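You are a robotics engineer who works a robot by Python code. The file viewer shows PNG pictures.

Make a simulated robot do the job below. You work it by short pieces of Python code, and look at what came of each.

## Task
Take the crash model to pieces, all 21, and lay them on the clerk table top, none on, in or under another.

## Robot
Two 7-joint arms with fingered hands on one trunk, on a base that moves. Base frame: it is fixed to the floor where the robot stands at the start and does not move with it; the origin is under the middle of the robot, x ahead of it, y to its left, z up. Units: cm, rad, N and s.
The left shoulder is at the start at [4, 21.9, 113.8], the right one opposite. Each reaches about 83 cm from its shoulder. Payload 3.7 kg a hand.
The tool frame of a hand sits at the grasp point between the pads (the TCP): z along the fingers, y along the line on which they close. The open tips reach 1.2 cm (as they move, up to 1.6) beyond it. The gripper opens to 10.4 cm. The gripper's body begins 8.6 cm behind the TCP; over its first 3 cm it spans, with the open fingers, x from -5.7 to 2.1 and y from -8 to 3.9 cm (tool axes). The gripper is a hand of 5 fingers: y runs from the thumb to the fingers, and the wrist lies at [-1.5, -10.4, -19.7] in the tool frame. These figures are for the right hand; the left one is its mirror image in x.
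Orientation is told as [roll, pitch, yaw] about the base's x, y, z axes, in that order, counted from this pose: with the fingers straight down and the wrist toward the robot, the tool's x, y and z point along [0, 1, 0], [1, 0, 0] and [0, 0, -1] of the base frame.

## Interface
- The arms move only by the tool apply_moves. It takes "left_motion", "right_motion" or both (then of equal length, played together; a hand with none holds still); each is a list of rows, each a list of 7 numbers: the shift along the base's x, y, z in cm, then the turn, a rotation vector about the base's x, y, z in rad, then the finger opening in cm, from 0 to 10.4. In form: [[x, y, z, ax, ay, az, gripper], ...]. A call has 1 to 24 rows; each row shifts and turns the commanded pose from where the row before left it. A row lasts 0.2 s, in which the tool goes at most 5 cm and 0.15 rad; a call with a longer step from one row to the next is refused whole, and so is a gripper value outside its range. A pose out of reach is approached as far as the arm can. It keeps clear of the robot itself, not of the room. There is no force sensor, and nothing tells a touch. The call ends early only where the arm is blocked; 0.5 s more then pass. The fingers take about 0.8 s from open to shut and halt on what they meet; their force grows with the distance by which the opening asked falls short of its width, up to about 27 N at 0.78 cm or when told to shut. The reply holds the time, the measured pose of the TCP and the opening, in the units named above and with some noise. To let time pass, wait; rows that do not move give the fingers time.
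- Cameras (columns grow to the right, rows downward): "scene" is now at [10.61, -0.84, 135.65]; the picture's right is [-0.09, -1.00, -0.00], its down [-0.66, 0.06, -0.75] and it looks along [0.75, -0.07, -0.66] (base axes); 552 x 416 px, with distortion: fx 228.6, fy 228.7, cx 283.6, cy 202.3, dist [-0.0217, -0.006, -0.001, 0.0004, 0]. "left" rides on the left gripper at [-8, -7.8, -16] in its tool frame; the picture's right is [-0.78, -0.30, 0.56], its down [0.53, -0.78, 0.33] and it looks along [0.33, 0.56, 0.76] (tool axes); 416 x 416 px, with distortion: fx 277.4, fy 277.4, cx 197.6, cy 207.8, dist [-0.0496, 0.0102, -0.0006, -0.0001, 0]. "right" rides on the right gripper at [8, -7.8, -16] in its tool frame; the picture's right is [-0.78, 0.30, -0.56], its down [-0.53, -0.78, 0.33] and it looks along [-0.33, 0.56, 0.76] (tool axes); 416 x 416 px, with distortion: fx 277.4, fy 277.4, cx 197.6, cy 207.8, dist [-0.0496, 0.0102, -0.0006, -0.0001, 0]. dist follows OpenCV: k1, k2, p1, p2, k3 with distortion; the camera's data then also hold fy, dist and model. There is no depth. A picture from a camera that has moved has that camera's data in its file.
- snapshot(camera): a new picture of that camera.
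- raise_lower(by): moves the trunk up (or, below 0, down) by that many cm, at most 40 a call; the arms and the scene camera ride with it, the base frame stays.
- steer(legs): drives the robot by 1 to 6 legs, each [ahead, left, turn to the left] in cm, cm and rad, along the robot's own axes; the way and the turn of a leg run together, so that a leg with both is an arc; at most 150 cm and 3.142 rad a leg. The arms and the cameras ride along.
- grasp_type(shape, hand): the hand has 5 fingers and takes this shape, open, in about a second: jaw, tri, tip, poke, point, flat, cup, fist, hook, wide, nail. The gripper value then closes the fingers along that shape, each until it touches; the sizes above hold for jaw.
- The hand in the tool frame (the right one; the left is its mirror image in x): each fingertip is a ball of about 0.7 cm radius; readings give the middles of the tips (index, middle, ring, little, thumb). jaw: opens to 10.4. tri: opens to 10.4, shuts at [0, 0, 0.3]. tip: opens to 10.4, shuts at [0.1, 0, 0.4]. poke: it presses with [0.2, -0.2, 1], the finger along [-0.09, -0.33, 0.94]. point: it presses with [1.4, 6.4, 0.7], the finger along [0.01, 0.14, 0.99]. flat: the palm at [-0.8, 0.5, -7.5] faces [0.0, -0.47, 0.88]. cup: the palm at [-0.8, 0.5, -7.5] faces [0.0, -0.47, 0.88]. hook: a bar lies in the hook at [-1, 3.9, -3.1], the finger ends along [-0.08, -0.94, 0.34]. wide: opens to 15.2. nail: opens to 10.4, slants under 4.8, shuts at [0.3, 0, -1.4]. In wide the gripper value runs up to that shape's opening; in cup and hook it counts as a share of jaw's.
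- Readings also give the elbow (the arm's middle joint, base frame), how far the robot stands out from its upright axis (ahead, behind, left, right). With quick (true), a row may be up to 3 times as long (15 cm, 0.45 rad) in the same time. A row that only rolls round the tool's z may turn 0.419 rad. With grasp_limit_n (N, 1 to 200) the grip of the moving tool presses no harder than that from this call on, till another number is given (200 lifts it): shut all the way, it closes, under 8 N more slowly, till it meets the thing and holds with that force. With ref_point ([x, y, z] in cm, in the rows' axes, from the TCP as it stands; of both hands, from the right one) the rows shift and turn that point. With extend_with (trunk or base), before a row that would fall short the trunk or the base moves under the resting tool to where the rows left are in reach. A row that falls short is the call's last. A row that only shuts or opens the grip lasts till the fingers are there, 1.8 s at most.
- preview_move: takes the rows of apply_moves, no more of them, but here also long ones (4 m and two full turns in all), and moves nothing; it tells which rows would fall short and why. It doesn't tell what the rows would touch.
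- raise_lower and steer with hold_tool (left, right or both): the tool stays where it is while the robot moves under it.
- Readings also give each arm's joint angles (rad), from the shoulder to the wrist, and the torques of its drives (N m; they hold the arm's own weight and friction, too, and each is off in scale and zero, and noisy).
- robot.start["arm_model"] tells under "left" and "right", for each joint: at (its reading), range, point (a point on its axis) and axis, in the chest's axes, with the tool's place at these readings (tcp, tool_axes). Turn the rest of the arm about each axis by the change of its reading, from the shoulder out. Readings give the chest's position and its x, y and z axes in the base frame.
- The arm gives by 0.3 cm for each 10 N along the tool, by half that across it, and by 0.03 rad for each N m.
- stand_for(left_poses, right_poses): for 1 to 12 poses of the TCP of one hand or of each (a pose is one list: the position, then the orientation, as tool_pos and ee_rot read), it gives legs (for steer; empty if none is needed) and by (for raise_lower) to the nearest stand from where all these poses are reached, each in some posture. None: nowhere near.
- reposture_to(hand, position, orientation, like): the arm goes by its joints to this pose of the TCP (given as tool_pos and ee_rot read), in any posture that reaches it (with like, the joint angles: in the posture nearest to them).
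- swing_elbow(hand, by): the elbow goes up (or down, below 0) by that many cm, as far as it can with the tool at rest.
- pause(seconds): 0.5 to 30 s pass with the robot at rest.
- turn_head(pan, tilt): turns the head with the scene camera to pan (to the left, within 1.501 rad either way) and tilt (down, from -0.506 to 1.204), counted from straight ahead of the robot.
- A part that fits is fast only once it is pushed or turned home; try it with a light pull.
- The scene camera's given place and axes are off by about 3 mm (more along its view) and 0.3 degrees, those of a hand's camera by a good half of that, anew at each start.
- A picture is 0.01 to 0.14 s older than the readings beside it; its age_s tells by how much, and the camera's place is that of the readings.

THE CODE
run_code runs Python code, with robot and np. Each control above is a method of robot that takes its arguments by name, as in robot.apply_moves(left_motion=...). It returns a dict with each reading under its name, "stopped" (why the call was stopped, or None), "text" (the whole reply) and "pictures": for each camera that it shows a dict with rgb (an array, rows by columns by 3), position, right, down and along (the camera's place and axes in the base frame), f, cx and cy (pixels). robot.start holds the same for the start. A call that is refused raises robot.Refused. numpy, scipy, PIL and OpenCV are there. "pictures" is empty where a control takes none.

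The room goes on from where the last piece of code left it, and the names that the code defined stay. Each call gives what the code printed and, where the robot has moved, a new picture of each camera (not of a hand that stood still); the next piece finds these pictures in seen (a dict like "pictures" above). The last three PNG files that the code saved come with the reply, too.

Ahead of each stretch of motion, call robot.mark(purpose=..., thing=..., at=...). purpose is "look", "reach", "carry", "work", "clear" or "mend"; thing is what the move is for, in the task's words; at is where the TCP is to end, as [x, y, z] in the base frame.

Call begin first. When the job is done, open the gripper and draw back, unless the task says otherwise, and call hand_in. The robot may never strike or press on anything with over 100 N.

Request:
begin()

```text
The code runs in /workdir/runs/start0.
time_s: 0.0
left_tool_pos: [41.09, 11.66, 111.74]
left_ee_rot: [-0.001, 0.001, 0.0]
left_opening: 10.36
left_shape: jaw
left_fingertips: [[-0.63, 5.78, 0.24], [1.08, 5.95, 0.34], [2.83, 6.03, 0.1], [4.37, 5.72, -1.92], [-0.06, -5.89, 0.27]]
left_joint angles: [1.78, 0.668, -1.126, 2.136, 1.361, -1.883, 1.358]
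left_joint torques: [13.0, -0.76, 5.04, -2.57, -0.69, 0.2, -0.01]
left_elbow: [29.41, 40.18, 119.63]
right_tool_pos: [41.08, -21.87, 118.12]
right_ee_rot: [0.0, 0.0, 0.0]
right_opening: 10.35
right_shape: jaw
right_fingertips: [[0.64, 5.81, 0.31], [-1.08, 5.9, 0.36], [-2.8, 5.9, -0.02], [-4.28, 5.71, -1.82], [-0.05, -5.91, 0.15]]
right_joint angles: [1.745, 0.86, -0.85, 2.019, -1.709, 2.011, -2.122]
right_joint torques: [10.86, -0.43, 3.94, -1.51, -0.63, -0.39, -0.02]
right_elbow: [25.4, -45.05, 118.8]
trunk travel left (down, up): [-37.5, 9.6]
robot x, y, heading: [-0.09, -0.25, 0.003]
stands out: [48.7, 35.9, 47.4, 52.8]
chest position: [0.25, 0.02, 113.75]
chest axes: [[1.0, 0.0, -0.0018], [0.0, 1.0, 0.0004], [0.0018, -0.0004, 1.0]]
head pan, tilt: [-0.094, 0.721]
at 0 s; pictures: scene, right, left
```

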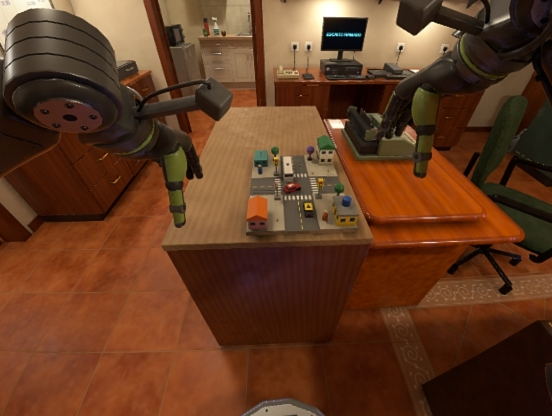

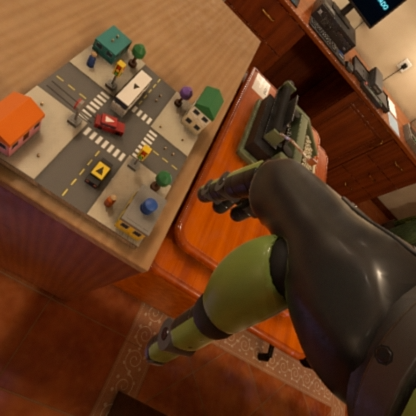

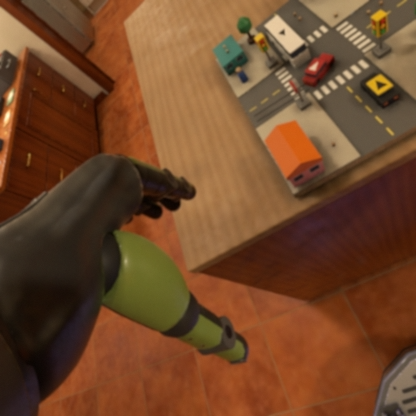

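```python
from PIL import Image
import cv2
print(robot.start.keys())
P=robot.start['pictures']
for k,v in P.items():
    print(k,{a:(b if a!='rgb' else b.shape) for a,b in v.items()})
def crop(pic,x0,y0,x1,y1,s,name):
    im=Image.fromarray(pic['rgb']).crop((x0,y0,x1,y1)).resize(((x1-x0)*s,(y1-y0)*s),Image.BICUBIC); im.save(name)
crop(P['scene'],230,120,380,250,7,'a.png')
crop(P['right'],0,10,240,260,4,'b.png')
crop(P['left'],200,0,416,210,5,'c.png')
print(robot.start['arm_model'])
```

```text
dict_keys(['stopped', 'text', 'time_s', 'left_tool_pos', 'left_ee_rot', 'left_opening', 'left_shape', 'left_fingertips', 'left_joint angles', 'left_joint torques', 'left_elbow', 'right_tool_pos', 'right_ee_rot', 'right_opening', 'right_shape', 'right_fingertips', 'right_joint angles', 'right_joint torques', 'right_elbow', 'trunk travel left (down, up)', 'robot x, y, heading', 'stands out', 'chest position', 'chest axes', 'head pan, tilt', 'pictures', 'arm_model'])
scene {'position': array([ 10.61,  -0.84, 135.65]), 'right': array([-9.340e-02, -9.956e-01, -3.000e-04]), 'down': array([-0.6588,  0.062 , -0.7497]), 'along': array([ 0.7465, -0.0699, -0.6617]), 'f': 228.6, 'cx': 283.6, 'cy': 202.3, 'fy': 228.7, 'dist': array([-0.0217, -0.006 , -0.001 ,  0.0004,  0.    ]), 'model': 'radial', 'age_s': 0.091, 'rgb': (416, 552, 3)}
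right {'position': array([ 33.31, -14.06, 134.17]), 'right': array([ 0.2963, -0.7765,  0.5561]), 'down': array([-0.7776, -0.5342, -0.3316]), 'along': array([ 0.5546, -0.3342, -0.7621]), 'f': 277.4, 'cx': 197.6, 'cy': 207.8, 'fy': 277.4, 'dist': array([-0.0496,  0.0102, -0.0006, -0.0001,  0.    ]), 'model': 'radial', 'age_s': 0.086, 'rgb': (416, 416, 3)}
left {'position': array([ 33.1 ,   3.7 , 127.74]), 'right': array([-0.2965, -0.7764, -0.5561]), 'down': array([-0.7775,  0.5344, -0.3314]), 'along': array([ 0.5545,  0.3342, -0.7621]), 'f': 277.4, 'cx': 197.6, 'cy': 207.8, 'fy': 277.4, 'dist': array([-0.0496,  0.0102, -0.0006, -0.0001,  0.    ]), 'model': 'radial', 'age_s': 0.092, 'rgb': (416, 416, 3)}
{'left': {'at': [1.78006, 0.66898, -1.12644, 2.13593, 1.36066, -1.88234, 1.35822], 'range': [[-1.15192, 2.96706], [-0.40143, 2.56563], [-2.56563, 2.56563], [0.03491, 2.51327], [-2.86234, 2.86234], [-2.00713, 2.00713], [-3.00197, 3.00197]], 'point': [[3.8, 15.11, 0.06], [3.8, 21.96, 0.06], [11.1, 27.86, 1.62], [29.04, 40.22, 6.34], [30.6, 31.8, 10.62], [30.12, 13.28, 17.92], [33.44, 13.28, 13.53]], 'axis': [[0.0, -1.0, 0.0004], [-0.2094, 0.0004, 0.9778], [-0.767, -0.6203, -0.164], [0.4498, -0.3376, -0.8269], [0.0243, 0.9301, -0.3665], [-0.7793, -0.212, -0.5897], [-0.6035, 0.0003, 0.7974]], 'slides': [False, False, False, False, False, False, False], 'tcp': [40.6, 11.77, -1.78], 'tool_axes': [[-0.0006, 1.0, -0.0009], [1.0, 0.0006, 0.0021], [0.0021, -0.0009, -1.0]]}, 'right': {'at': [1.74533, 0.86027, -0.84963, 2.02004, -1.70885, 2.01044, -2.12319], 'range': [[-1.15192, 2.96706], [-0.40143, 2.56563], [-2.56563, 2.56563], [0.03491, 2.51327], [-2.86234, 2.86234], [-2.00713, 2.00713], [-3.00197, 3.00197]], 'point': [[3.8, -15.01, 0.07], [3.8, -21.87, 0.07], [9.91, -29.08, 1.17],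 [25.05, -44.93, 5.21], [27.74, -38.65, 11.93], [30.16, -23.3, 24.39], [33.48, -23.31, 20.0]], 'axis': [[0.0, -1.0, 0.0004], [0.1754, -0.0004, -0.9845], [0.6421, -0.758, 0.1147], [-0.6245, -0.4304, 0.6517], [0.1217, 0.7707, 0.6255], [-0.6782, 0.5247, -0.5146], [0.6041, -0.0008, -0.7969]], 'slides': [False, False, False, False, False, False, False], 'tcp': [40.66, -21.82, 4.69], 'tool_axes': [[0.0005, 1.0, -0.0006], [1.0, -0.0005, 0.0028], [0.0028, -0.0006, -1.0]]}}
at 0 s; pictures: a.png, b.png, c.png
```

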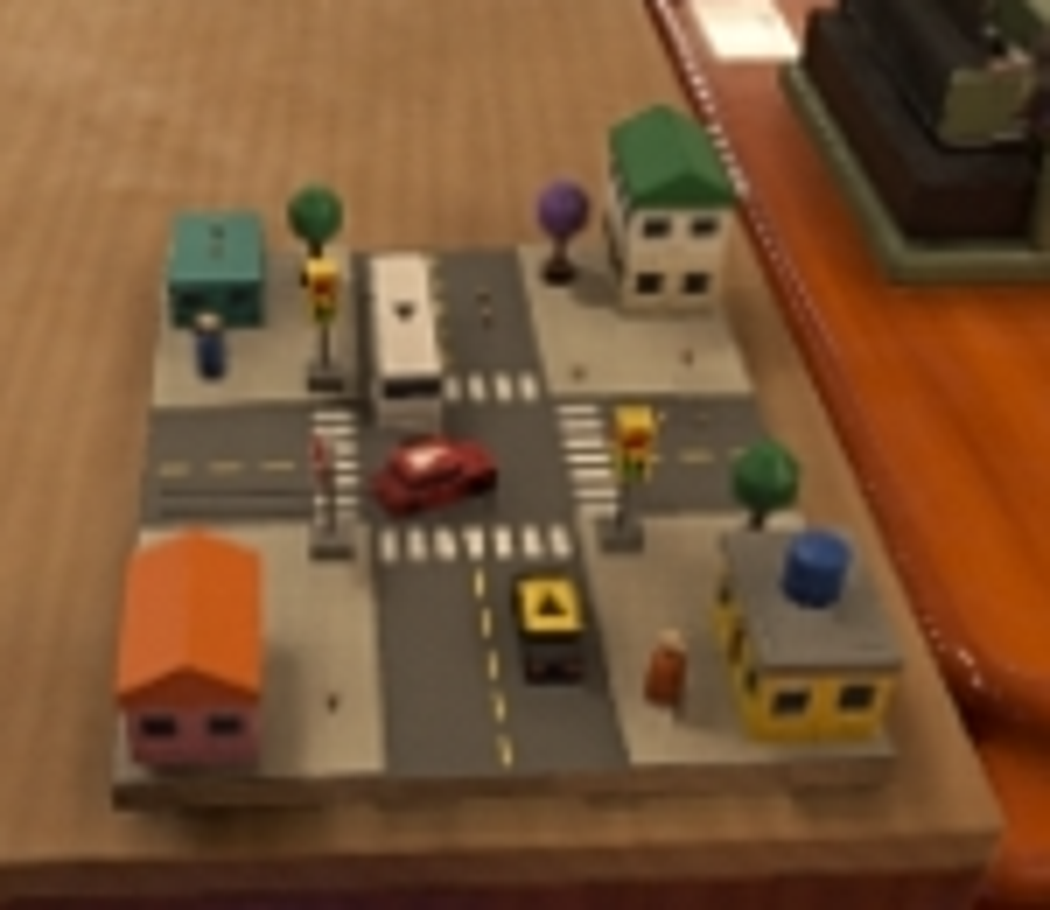

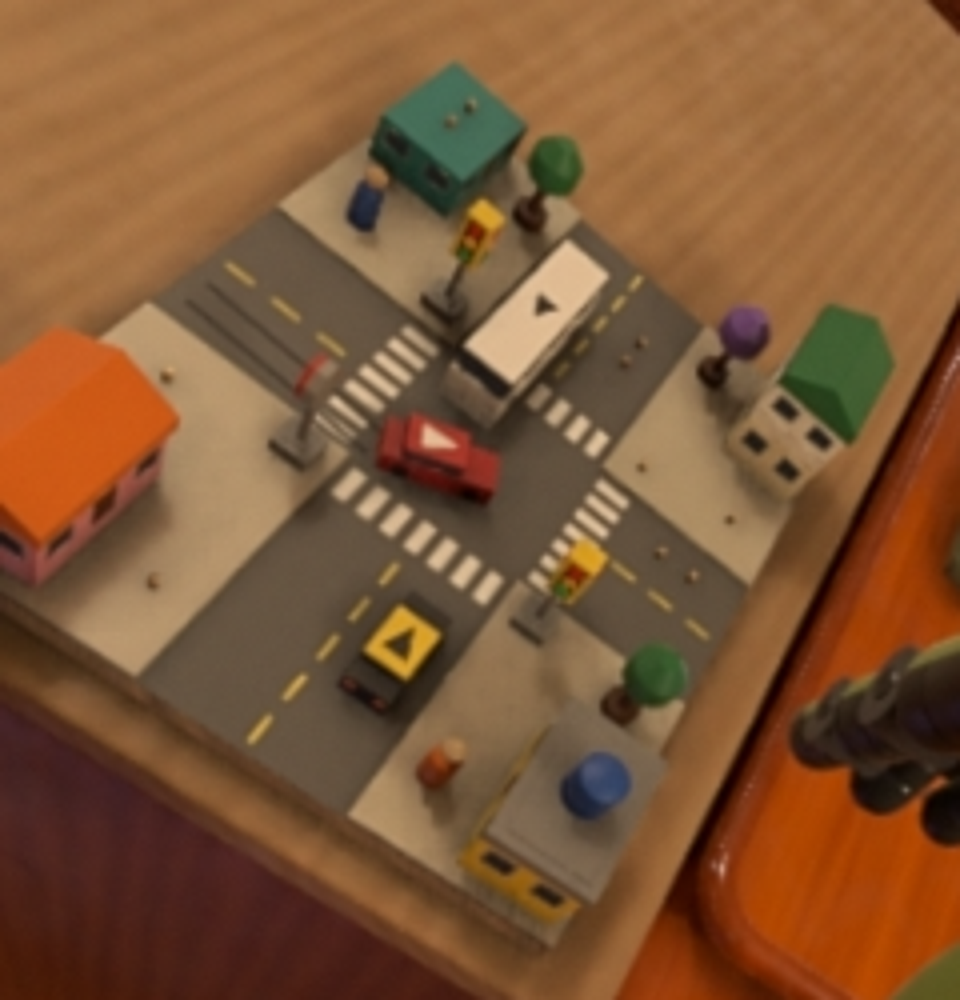

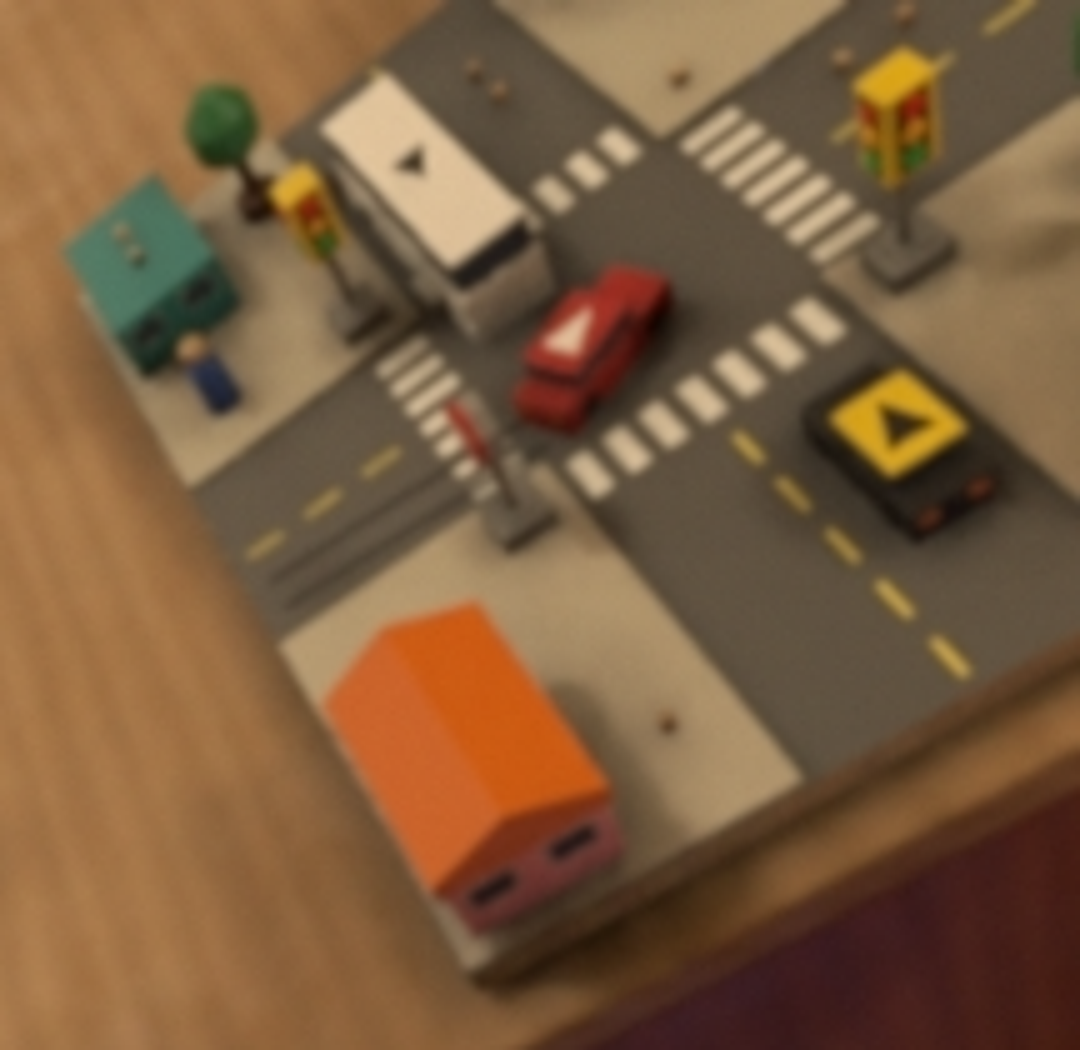

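```python
import numpy as np, cv2, time
from PIL import Image, ImageDraw
from scipy.spatial.transform import Rotation as Rot
np.set_printoptions(precision=2,suppress=True,linewidth=150)
def K(p): return np.array([[p['f'],0,p['cx']],[0,p.get('fy',p['f']),p['cy']],[0,0,1.]])
def RC(p): return np.array([p['right'],p['down'],p['along']])
def ray(p,uv):
    n=cv2.undistortPoints(np.array([[uv]],float),K(p),np.array(p['dist'],float))[0,0]
    d=RC(p).T@np.array([n[0],n[1],1.]); return np.array(p['position'],float),d/np.linalg.norm(d)
def proj(p,X):
    X=np.atleast_2d(np.array(X,float)); c=(X-p['position'])@RC(p).T
    uv,_=cv2.projectPoints(c,np.zeros(3),np.zeros(3),K(p),np.array(p['dist'],float)); return uv[:,0]
def onz(p,uv,z):
    o,d=ray(p,uv); return o+d*(z-o[2])/d[2]
def tri(*obs):
    A=np.zeros((3,3));b=np.zeros(3);rs=[]
    for p,uv in obs:
        o,d=ray(p,uv);M=np.eye(3)-np.outer(d,d);A+=M;b+=M@o;rs.append((o,M))
    X=np.linalg.solve(A,b); return X,np.array([np.linalg.norm(M@(X-o)) for o,M in rs])
def snap(cam,n=6):
    ps=[robot.snapshot(camera=cam)['pictures'][cam] for i in range(n)]
    p=dict(ps[-1]); p['rgb']=np.clip(np.mean([q['rgb'].astype(float) for q in ps],0),0,255).astype(np.uint8)
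    for k in ['position','right','down','along']: p[k]=np.mean([q[k] for q in ps],0)
    return p
def crop(pic,x0,y0,x1,y1,s,name,grid=10,pts=None,gain=1.0):
    a=np.clip(pic['rgb'].astype(float)*gain,0,255).astype(np.uint8)
    im=Image.fromarray(a).crop((x0,y0,x1,y1)).resize(((x1-x0)*s,(y1-y0)*s),Image.LANCZOS)
    d=ImageDraw.Draw(im)
    if grid:
        for x in range((x0//grid+1)*grid,x1,grid):
            X=(x-x0+.5)*s; d.line([X,0,X,8],fill=(255,255,255)); d.text((X+2,8),str(x),fill=(255,255,255))
        for y in range((y0//grid+1)*grid,y1,grid):
            Y=(y-y0+.5)*s; d.line([0,Y,8,Y],fill=(255,255,255)); d.text((10,Y-5),str(y),fill=(255,255,255))
    if pts is not None:
        for u,v in pts:
            X=(u-x0+.5)*s;Y=(v-y0+.5)*s; d.ellipse([X-3,Y-3,X+3,Y+3],outline=(0,255,255))
    if name: im.save(name)
    return im
S0=snap('scene',12);R0=snap('right',12);L0=snap('left',12)
crop(S0,230,120,380,250,8,'a.png',gain=1.3)
crop(R0,0,10,240,260,5,'b.png',gain=1.3)
crop(L0,200,0,416,210,5,'c.png',gain=1.3)
print(S0['position'],R0['position'],L0['position'])
```

```text
[ 10.61  -0.84 135.65] [ 33.31 -14.06 134.17] [ 33.1    3.7  127.74]
at 0 s; pictures: a.png, b.png, c.png
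```

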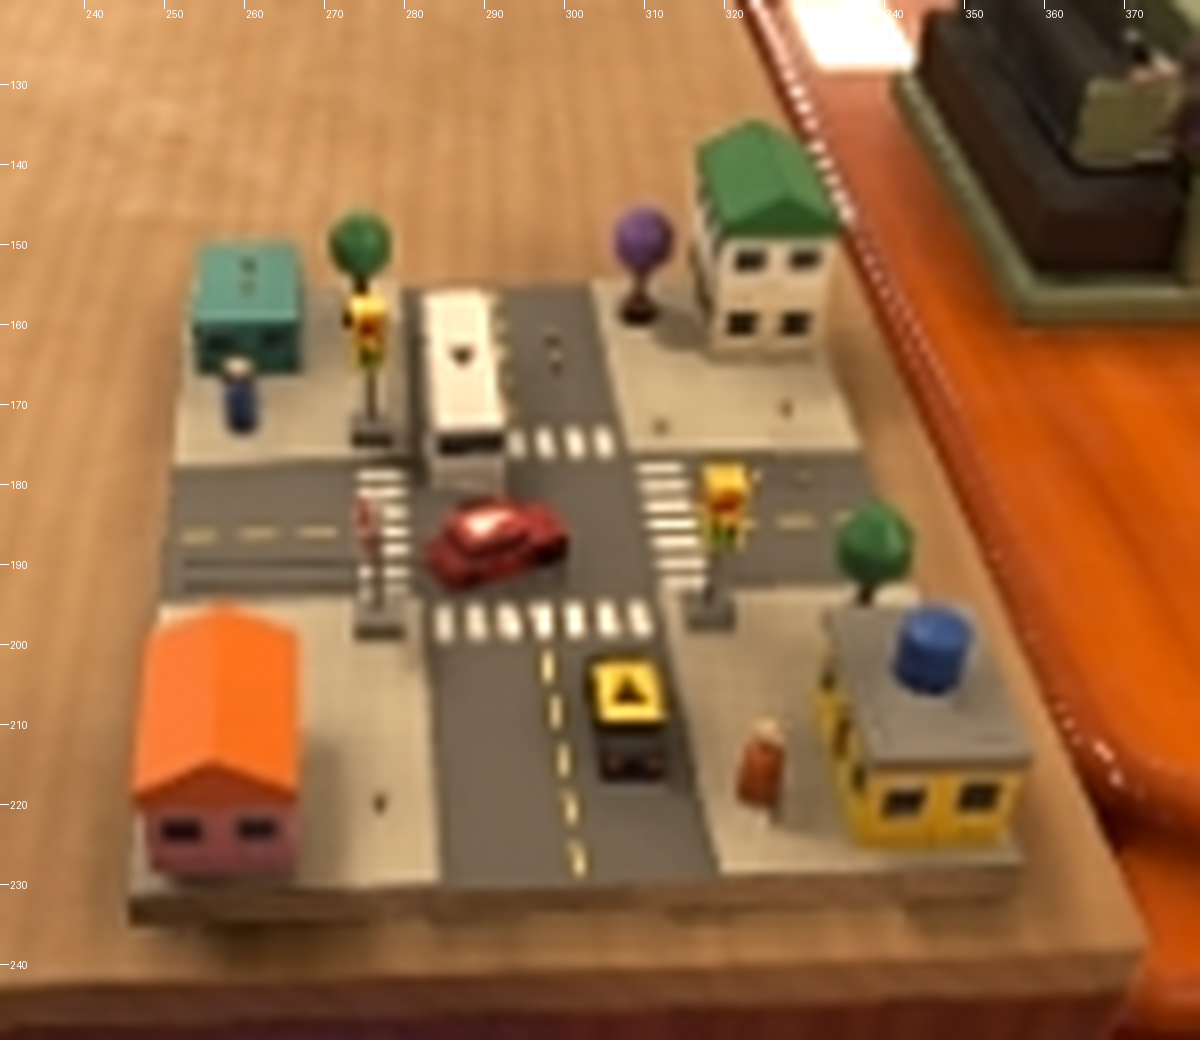

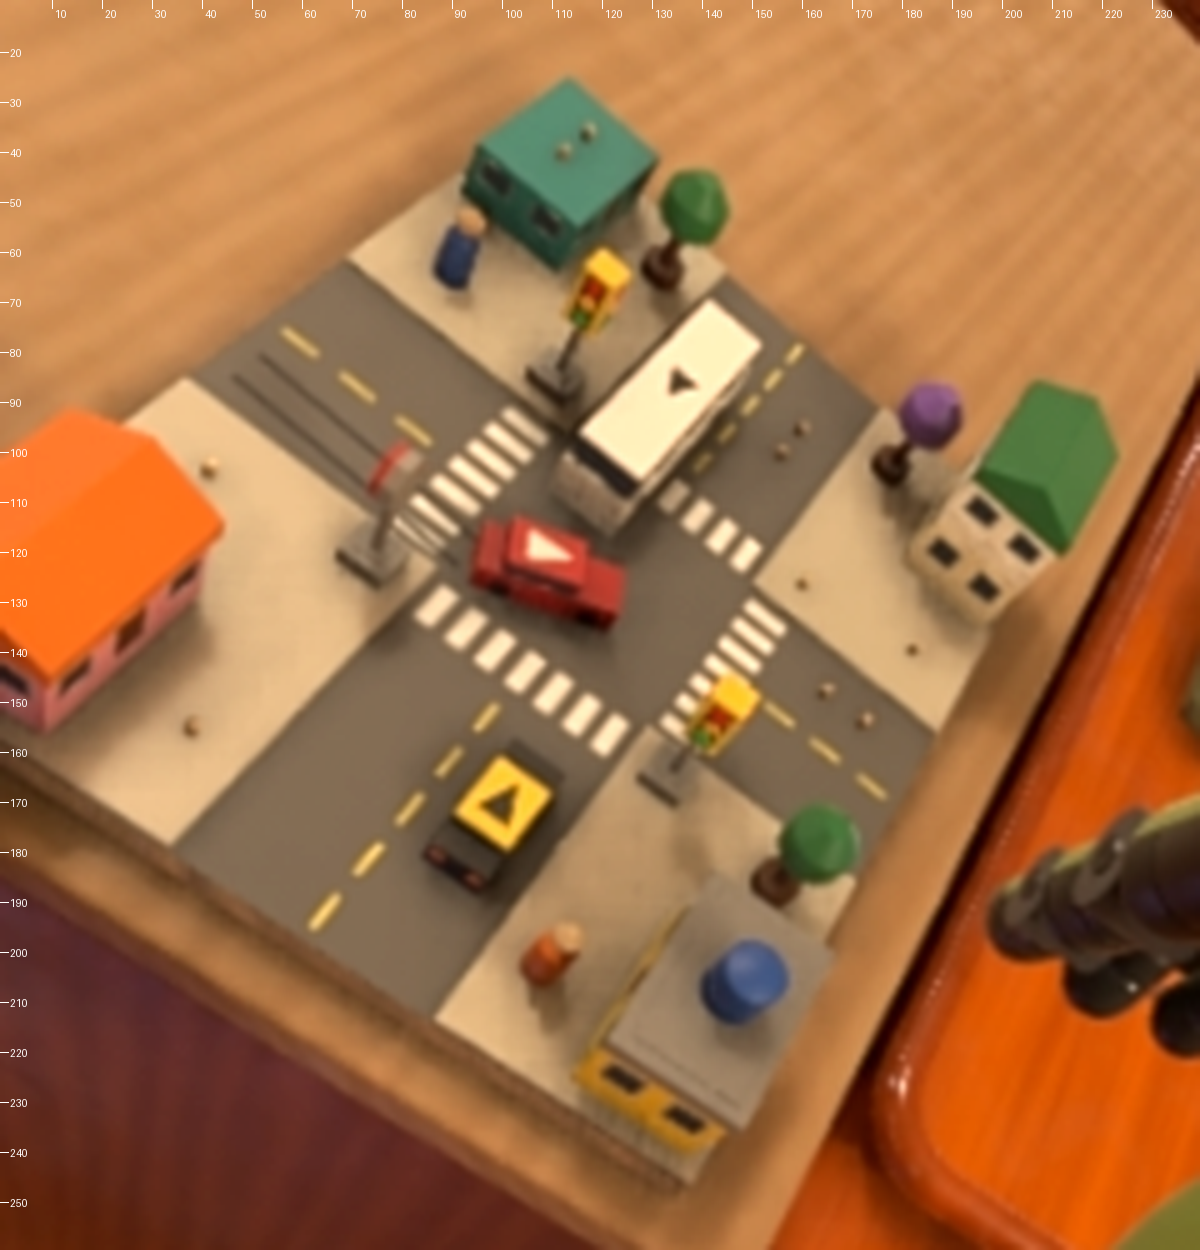

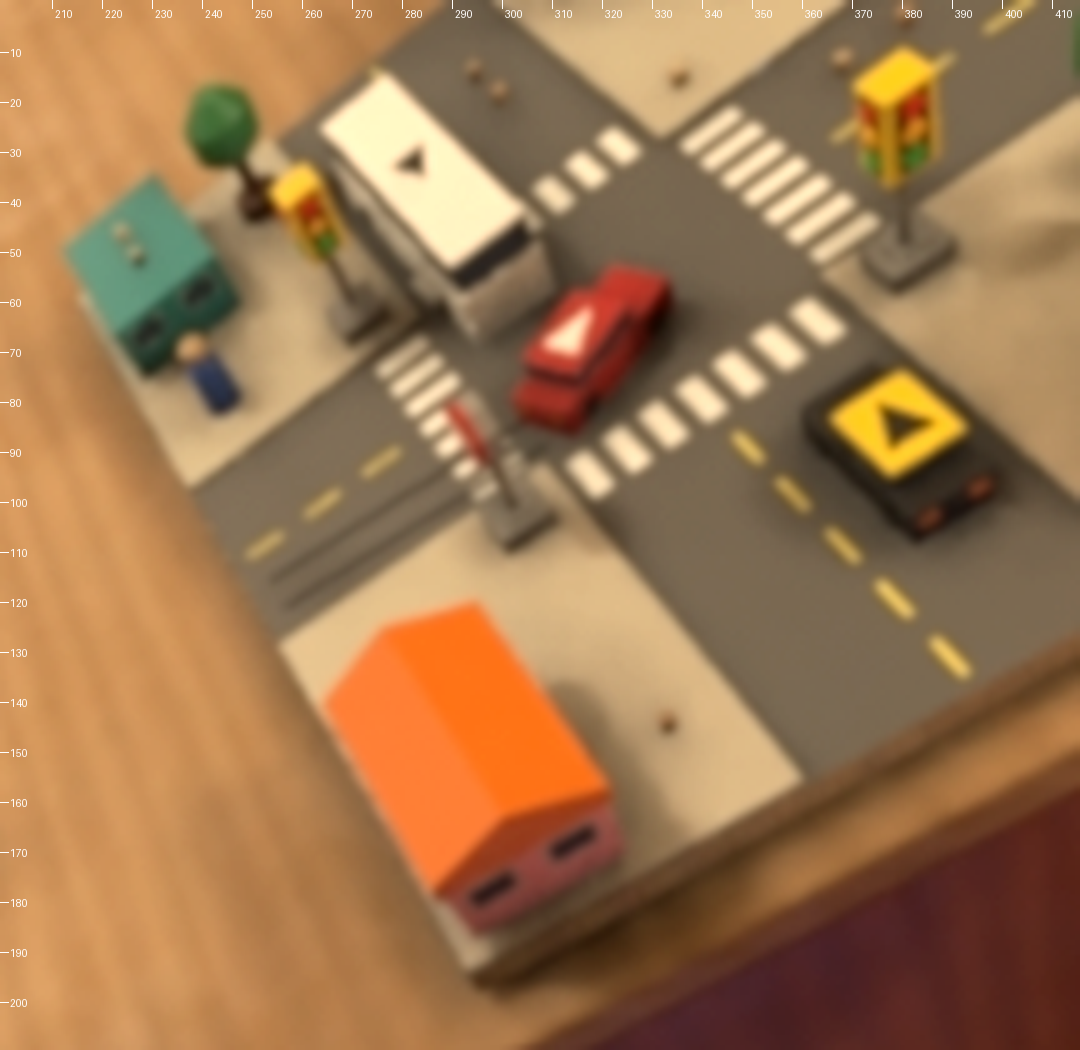

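```python
sc=lambda X,Y:(S0,(230+X/8-.5,120+Y/8-.5))
rc=lambda X,Y:(R0,(X/5-.5,10+Y/5-.5))
lc=lambda X,Y:(L0,(200+X/5-.5,Y/5-.5))
F={
'board NL':[sc(130,893),lc(472,968)],
'NLblock road near':[sc(440,884),rc(172,845),lc(802,778)],
'NRblock road near':[sc(720,873),rc(435,1018)],
'NLblock left far':[sc(160,606),rc(185,378),lc(279,648)],
'FLblock left near':[sc(173,465),rc(347,258),lc(189,489)],
'FRblock inner':[sc(628,452),rc(752,581),lc(661,136)],
'FRblock right near':[sc(860,448),rc(937,732)],
'board NR':[sc(1022,862),rc(692,1180)],
'FRblock far left':[sc(590,282),rc(882,407)],
'dash near':[sc(579,860),rc(324,912),lc(950,657)],
'taxi tri':[sc(627,692),rc(503,803),lc(900,425)],
'red tri':[sc(487,521),rc(547,548),lc(570,333)],
'bus tri':[sc(461,354),rc(680,382),lc(413,161)],
'bus FL':[sc(423,294),rc(709,299),lc(320,128)],
'bus FR':[sc(488,292),rc(761,345),lc(383,75)],
'bus NL':[sc(433,428),rc(579,433),lc(448,268)],
'bus NR':[sc(501,425),rc(637,482),lc(525,209)],
'teal FL':[sc(197,244),rc(569,78),lc(62,250)],
'teal FR':[sc(299,242),rc(659,160),lc(153,174)],
'teal NL':[sc(192,320),rc(477,148),lc(125,330)],
'teal NR':[sc(301,318),rc(572,229),lc(222,255)],
'orange ridge near':[sc(212,762),lc(503,819)],
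'orange ridge far':[sc(222,603),rc(72,408),lc(385,628)],
'orange eave NR':[sc(298,793),rc(50,678),lc(610,790)],
'orange eave FR':[sc(296,631),rc(225,523),lc(478,602)],
'orange eave NL':[sc(134,797),lc(433,892)],
'tree1':[sc(360,243),rc(695,206),lc(221,125)],
'tree1 base':[rc(662,268),lc(258,198)],
'purple':[sc(644,239),rc(931,415)],
'purple base':[sc(638,311),rc(891,464)],
'tree2':[sc(875,543),rc(819,843)],
'tl1 top':[sc(367,305),rc(607,268),lc(297,182)],
'tl2 top':[sc(725,477),rc(735,693),lc(895,77)],
'tl1 base':[sc(373,424),rc(556,378),lc(357,310)],
'tl2 base':[sc(709,607),rc(664,776),lc(908,250)],
'stop':[sc(366,520),rc(390,468),lc(467,430)],
'stop base':[sc(379,616),rc(371,551),lc(516,513)],
'blue head':[sc(237,368),rc(470,221),lc(193,349)],
'orange head':[sc(765,730),rc(567,938)],
'tank top':[sc(935,628),rc(753,973)],
'gray NL':[sc(873,760),rc(608,1040)],
'gray NR':[sc(1031,755),rc(745,1126)],
'gray FL':[sc(826,612),rc(716,873)],
'green ridge near':[sc(787,200),rc(1052,481)],
'green ridge far':[sc(755,120),rc(1097,393)],
'green eave NL':[sc(726,235),rc(975,475)],
'green eave NR':[sc(840,232),rc(1063,553)],
'cream bot NR':[sc(818,358),rc(985,624)],
'cream bot NL':[sc(720,361),rc(908,553)],
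}
T={}
for k,o in F.items():
    X,e=tri(*o);T[k]=X;print(f'{k:22s}',X,e)
crop(S0,140,90,400,300,5,'a.png',gain=1.2)
crop(R0,0,0,416,416,3,'b.png',gain=1.2,grid=20)
crop(L0,0,0,416,416,3,'c.png',gain=1.2,grid=20)
```

```text
board NL               [54.36  5.49 87.02] [0.31 0.31]
NLblock road near      [54.13 -5.43 86.49] [0.25 0.17 0.18]
NRblock road near      [ 53.58 -15.39  86.5 ] [0.19 0.19]
NLblock left far       [70.42  4.8  86.61] [0.26 0.26 0.15]
FLblock left near      [80.38  4.28 86.79] [0.34 0.33 0.24]
FRblock inner          [ 78.7  -16.44  87.45] [0.24 0.21 0.2 ]
FRblock right near     [ 78.54 -27.29  86.93] [0.18 0.18]
board NR               [ 53.09 -26.29  86.56] [0.07 0.07]
FRblock far left       [ 94.85 -17.2   86.83] [0.19 0.19]
dash near              [ 54.89 -10.49  86.45] [0.19 0.14 0.17]
taxi tri               [ 60.96 -13.23  88.91] [0.28 0.17 0.15]
red tri                [71.95 -9.1  89.  ] [0.21 0.22 0.15]
bus tri                [82.53 -9.21 90.67] [0.33 0.28 0.23]
bus FL                 [88.26 -7.95 90.54] [0.31 0.29 0.22]
bus FR                 [ 87.94 -10.94  90.68] [0.18 0.29 0.23]
bus NL                 [76.58 -7.4  90.63] [0.37 0.36 0.2 ]
bus NR                 [ 75.92 -10.28  91.07] [0.37 0.37 0.22]
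teal FL                [95.09  2.88 89.98] [0.43 0.38 0.25]
teal FR                [94.71 -2.22 90.01] [0.37 0.42 0.21]
teal NL                [86.16  2.86 90.8 ] [0.59 0.41 0.3 ]
teal NR                [85.71 -2.01 90.89] [0.38 0.33 0.13]
orange ridge near      [54.82  2.29 92.71] [0.17 0.17]
orange ridge far       [59.63  1.94 96.08] [0.44 0.22 0.43]
orange eave NR         [54.86 -0.6  90.77] [0.27 0.19 0.15]
orange eave FR         [62.9  -0.97 91.15] [0.38 0.3  0.18]
orange eave NL         [55.08  5.02 91.04] [0.22 0.22]
tree1                  [91.23 -5.13 91.76] [0.33 0.32 0.21]
tree1 base             [91.17 -5.26 87.9 ] [0.24 0.24]
purple                 [ 90.84 -19.01  91.42] [0.2 0.2]
purple base            [ 91.47 -19.1   87.02] [0.14 0.14]
tree2                  [ 65.58 -23.59  91.63] [0.17 0.17]
tl1 top                [80.95 -4.88 94.37] [0.35 0.28 0.24]
tl2 top                [ 67.05 -17.71  94.24] [0.22 0.18 0.12]
tl1 base               [81.05 -4.93 87.98] [0.27 0.38 0.22]
tl2 base               [ 66.79 -17.63  87.99] [0.21 0.24 0.25]
stop                   [67.73 -3.83 92.54] [0.27 0.26 0.15]
stop base              [67.93 -4.22 87.6 ] [0.22 0.18 0.22]
blue head              [82.93  1.06 90.2 ] [0.36 0.31 0.23]
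orange head            [ 57.18 -17.49  89.96] [0.23 0.23]
tank top               [ 57.51 -23.05  94.14] [0.13 0.13]
gray NL                [ 53.91 -20.28  91.42] [0.16 0.16]
gray NR                [ 53.89 -25.91  91.2 ] [0.12 0.12]
gray FL                [ 61.98 -20.75  91.3 ] [0.18 0.18]
green ridge near       [ 88.39 -25.06  94.63] [0.01 0.01]
green ridge far        [ 94.61 -24.85  95.75] [0.06 0.06]
green eave NL          [ 85.67 -21.7   94.29] [0.18 0.18]
green eave NR          [ 85.08 -26.92  94.53] [0.17 0.17]
cream bot NR           [ 86.54 -27.24  86.87] [0.07 0.07]
cream bot NL           [ 87.02 -22.25  86.8 ] [0.11 0.11]
at 0 s; pictures: a.png, b.png, c.png
```

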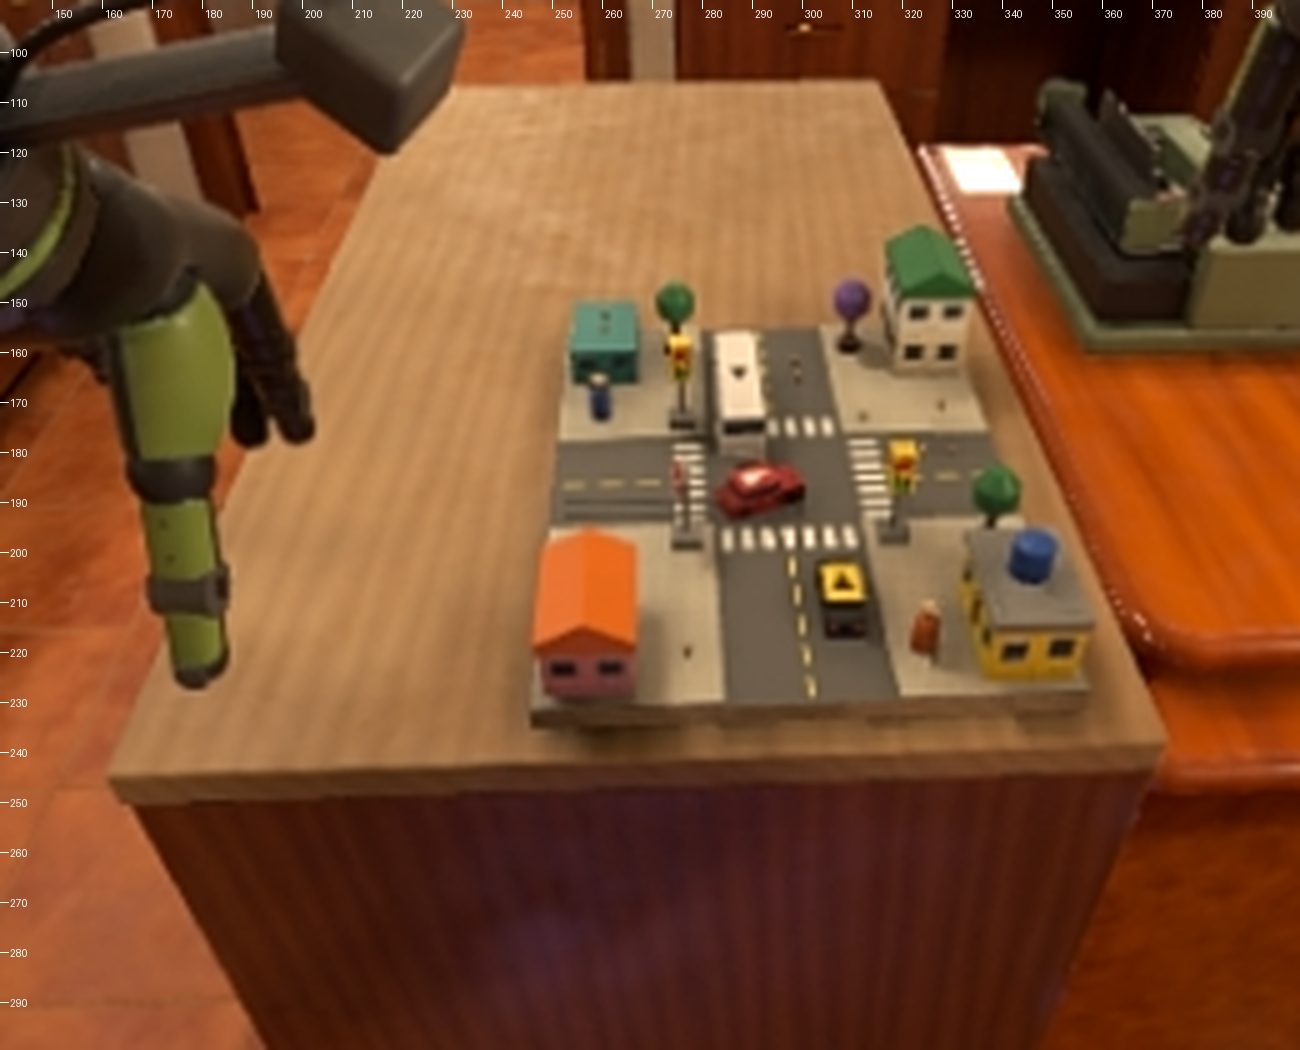

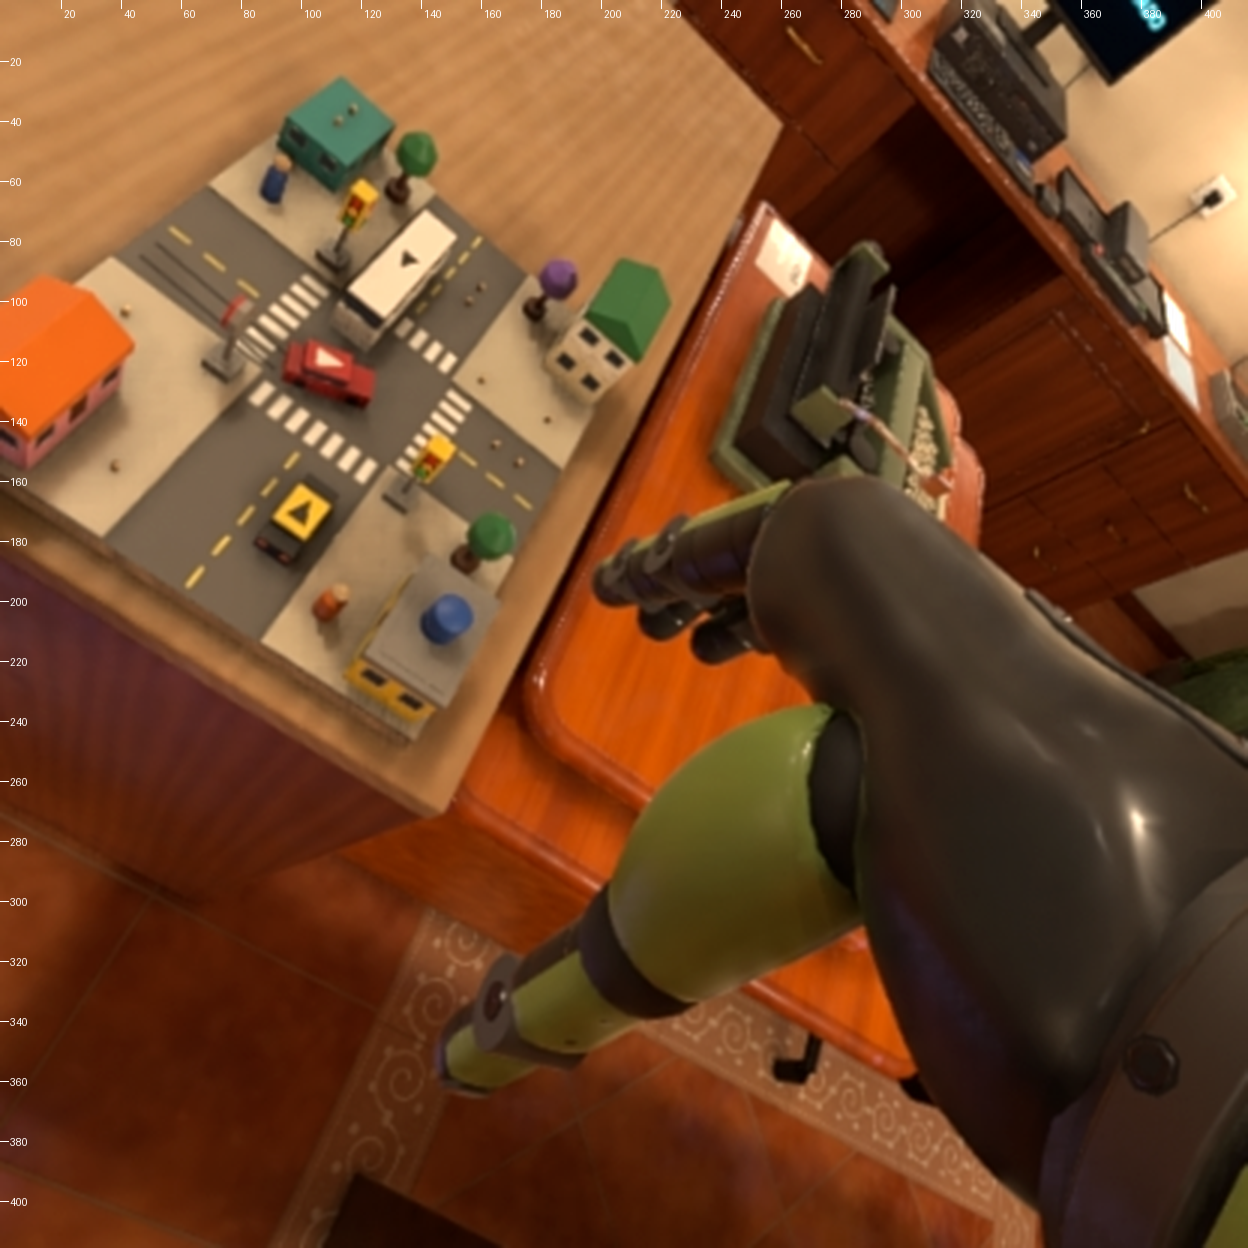

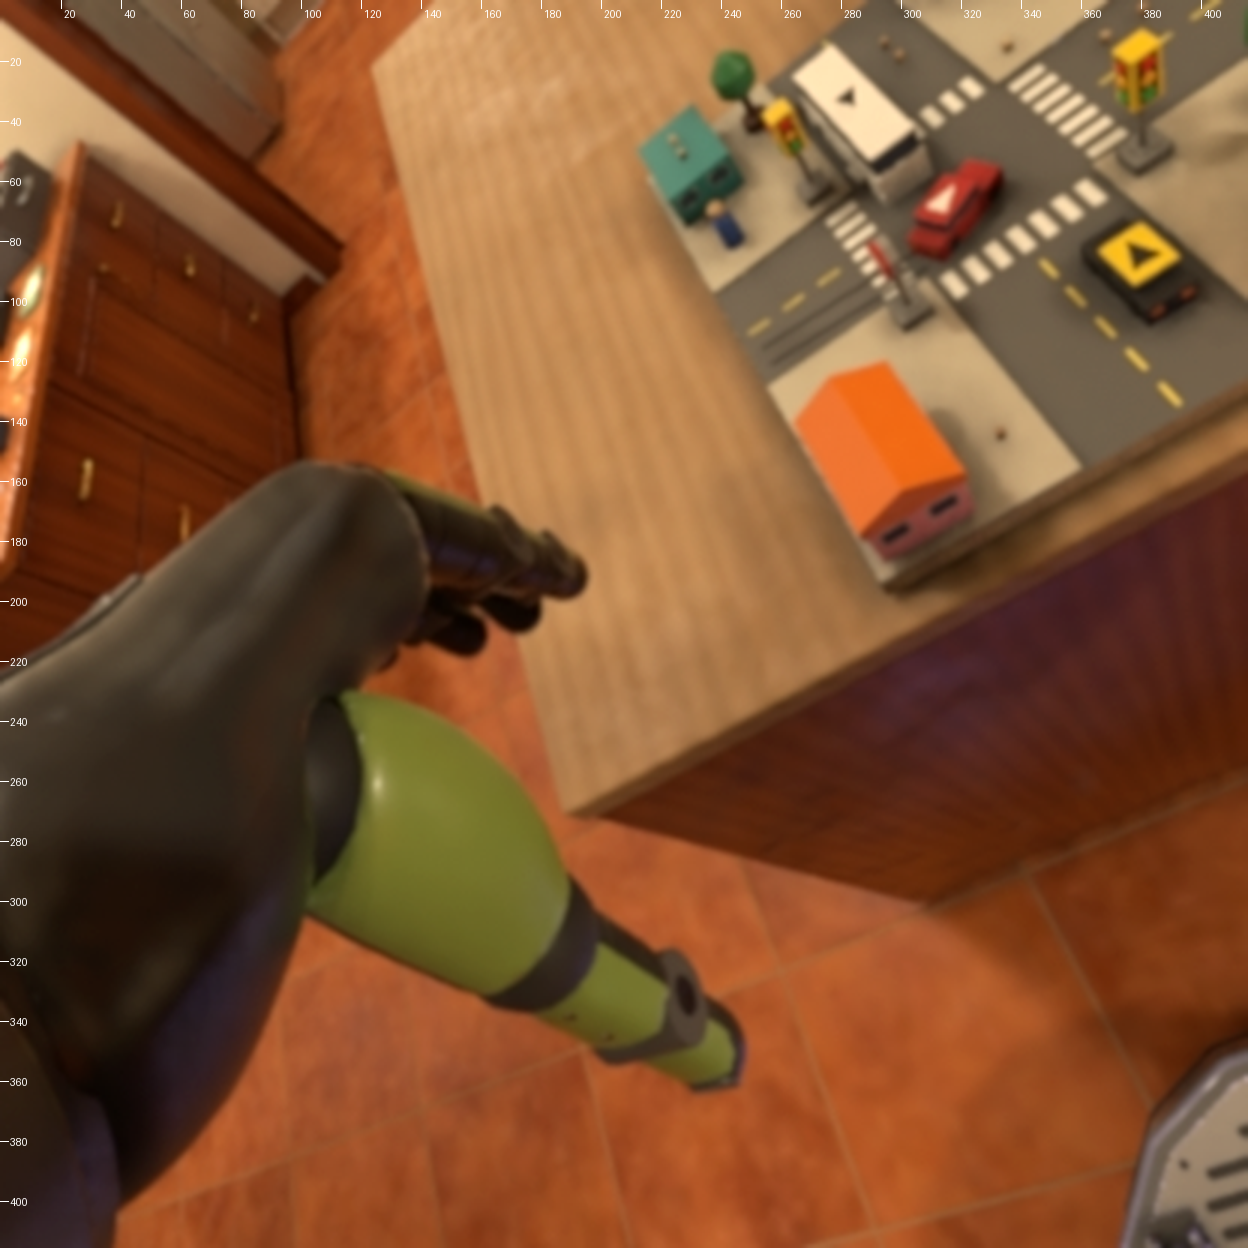

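```python
s5=lambda X,Y:(S0,(140+X/5-.5,90+Y/5-.5))
r3=lambda X,Y:(R0,(X/3-.5,Y/3-.5))
l3=lambda X,Y:(L0,(X/3-.5,Y/3-.5))
for k,o in {'table NL':[s5(107,777),l3(565,810)],'table NR':[s5(1166,741),r3(445,810)],'table FR':[s5(877,80),r3(783,124)],
            'cab bottom NL':[(S0,(220,346)),l3(925,910)],'cab bottom NR':[(S0,(331,342)),r3(197,903)]}.items():
    print(k,*tri(*o))
print('FL',onz(*l3(372,68),85.3))
print(onz(S0,(220,346),0),onz(S0,(331,342),0))
crop(S0,200,330,400,416,5,'a.png',gain=1.5)
print('base front', [onz(S0,(283,399),z) for z in (0,20,30,40)])
print('base left', [onz(*l3(1244,1038),z) for z in (0,20,30,40)],[onz(*l3(1150,1118),z) for z in (0,20,30,40)])
for P_ in ([[91,-24.5,93,0,0,0]],[[91,-24.5,90,0,0,0],[57,-23,90,0,0,0]],[[91,-24.5,90,0,0,0],[60,12,87,0,0,0.5]]):
    print(robot.stand_for(right_poses=P_))
```

```text
table NL [54.57 30.32 83.09] [0.28 0.28]
table NR [ 50.91 -30.8   83.95] [0.09 0.09]
table FR [159.83 -35.31  84.88] [0.24 0.24]
cab bottom NL [51.57 27.6   3.69] [0.58 0.58]
cab bottom NR [ 51.43 -31.39  -7.9 ] [0.1 0.1]
FL [162.45  23.7   85.3 ]
[52.63 28.99  0.  ] [ 49.13 -29.8    0.  ]
base front [array([27.73, -2.11,  0.  ]), array([25.2 , -1.92, 20.  ]), array([23.94, -1.83, 30.  ]), array([22.68, -1.73, 40.  ])]
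base left [array([25.  ,  1.87,  0.  ]), array([26.27,  2.15, 20.  ]), array([26.91,  2.3 , 30.  ]), array([27.54,  2.44, 40.  ])] [array([20.89, 15.53,  0.  ]), array([22.8 , 13.68, 20.  ]), array([23.76, 12.75, 30.  ]), array([24.71, 11.82, 40.  ])]
{'stopped': None, 'text': 'legs: [[22.5, 0.0, 0.0], [0.0, 0.0, 0.262]]\nby: 0.0', 'legs': [[22.5, 0.0, 0.0], [0.0, 0.0, 0.262]], 'by': 0.0, 'pictures': {}}
{'stopped': None, 'text': 'legs: [[22.5, 15.0, 0.0], [0.0, 0.0, 0.524]]\nby: 0.0', 'legs': [[22.5, 15.0, 0.0], [0.0, 0.0, 0.524]], 'by': 0.0, 'pictures': {}}
{'stopped': None, 'text': 'legs: [[22.5, 0.0, 0.0], [0.0, 0.0, 0.262]]\nby: 0.0', 'legs': [[22.5, 0.0, 0.0], [0.0, 0.0, 0.262]], 'by': 0.0, 'pictures': {}}
at 0 s; pictures: scene, a.png
```

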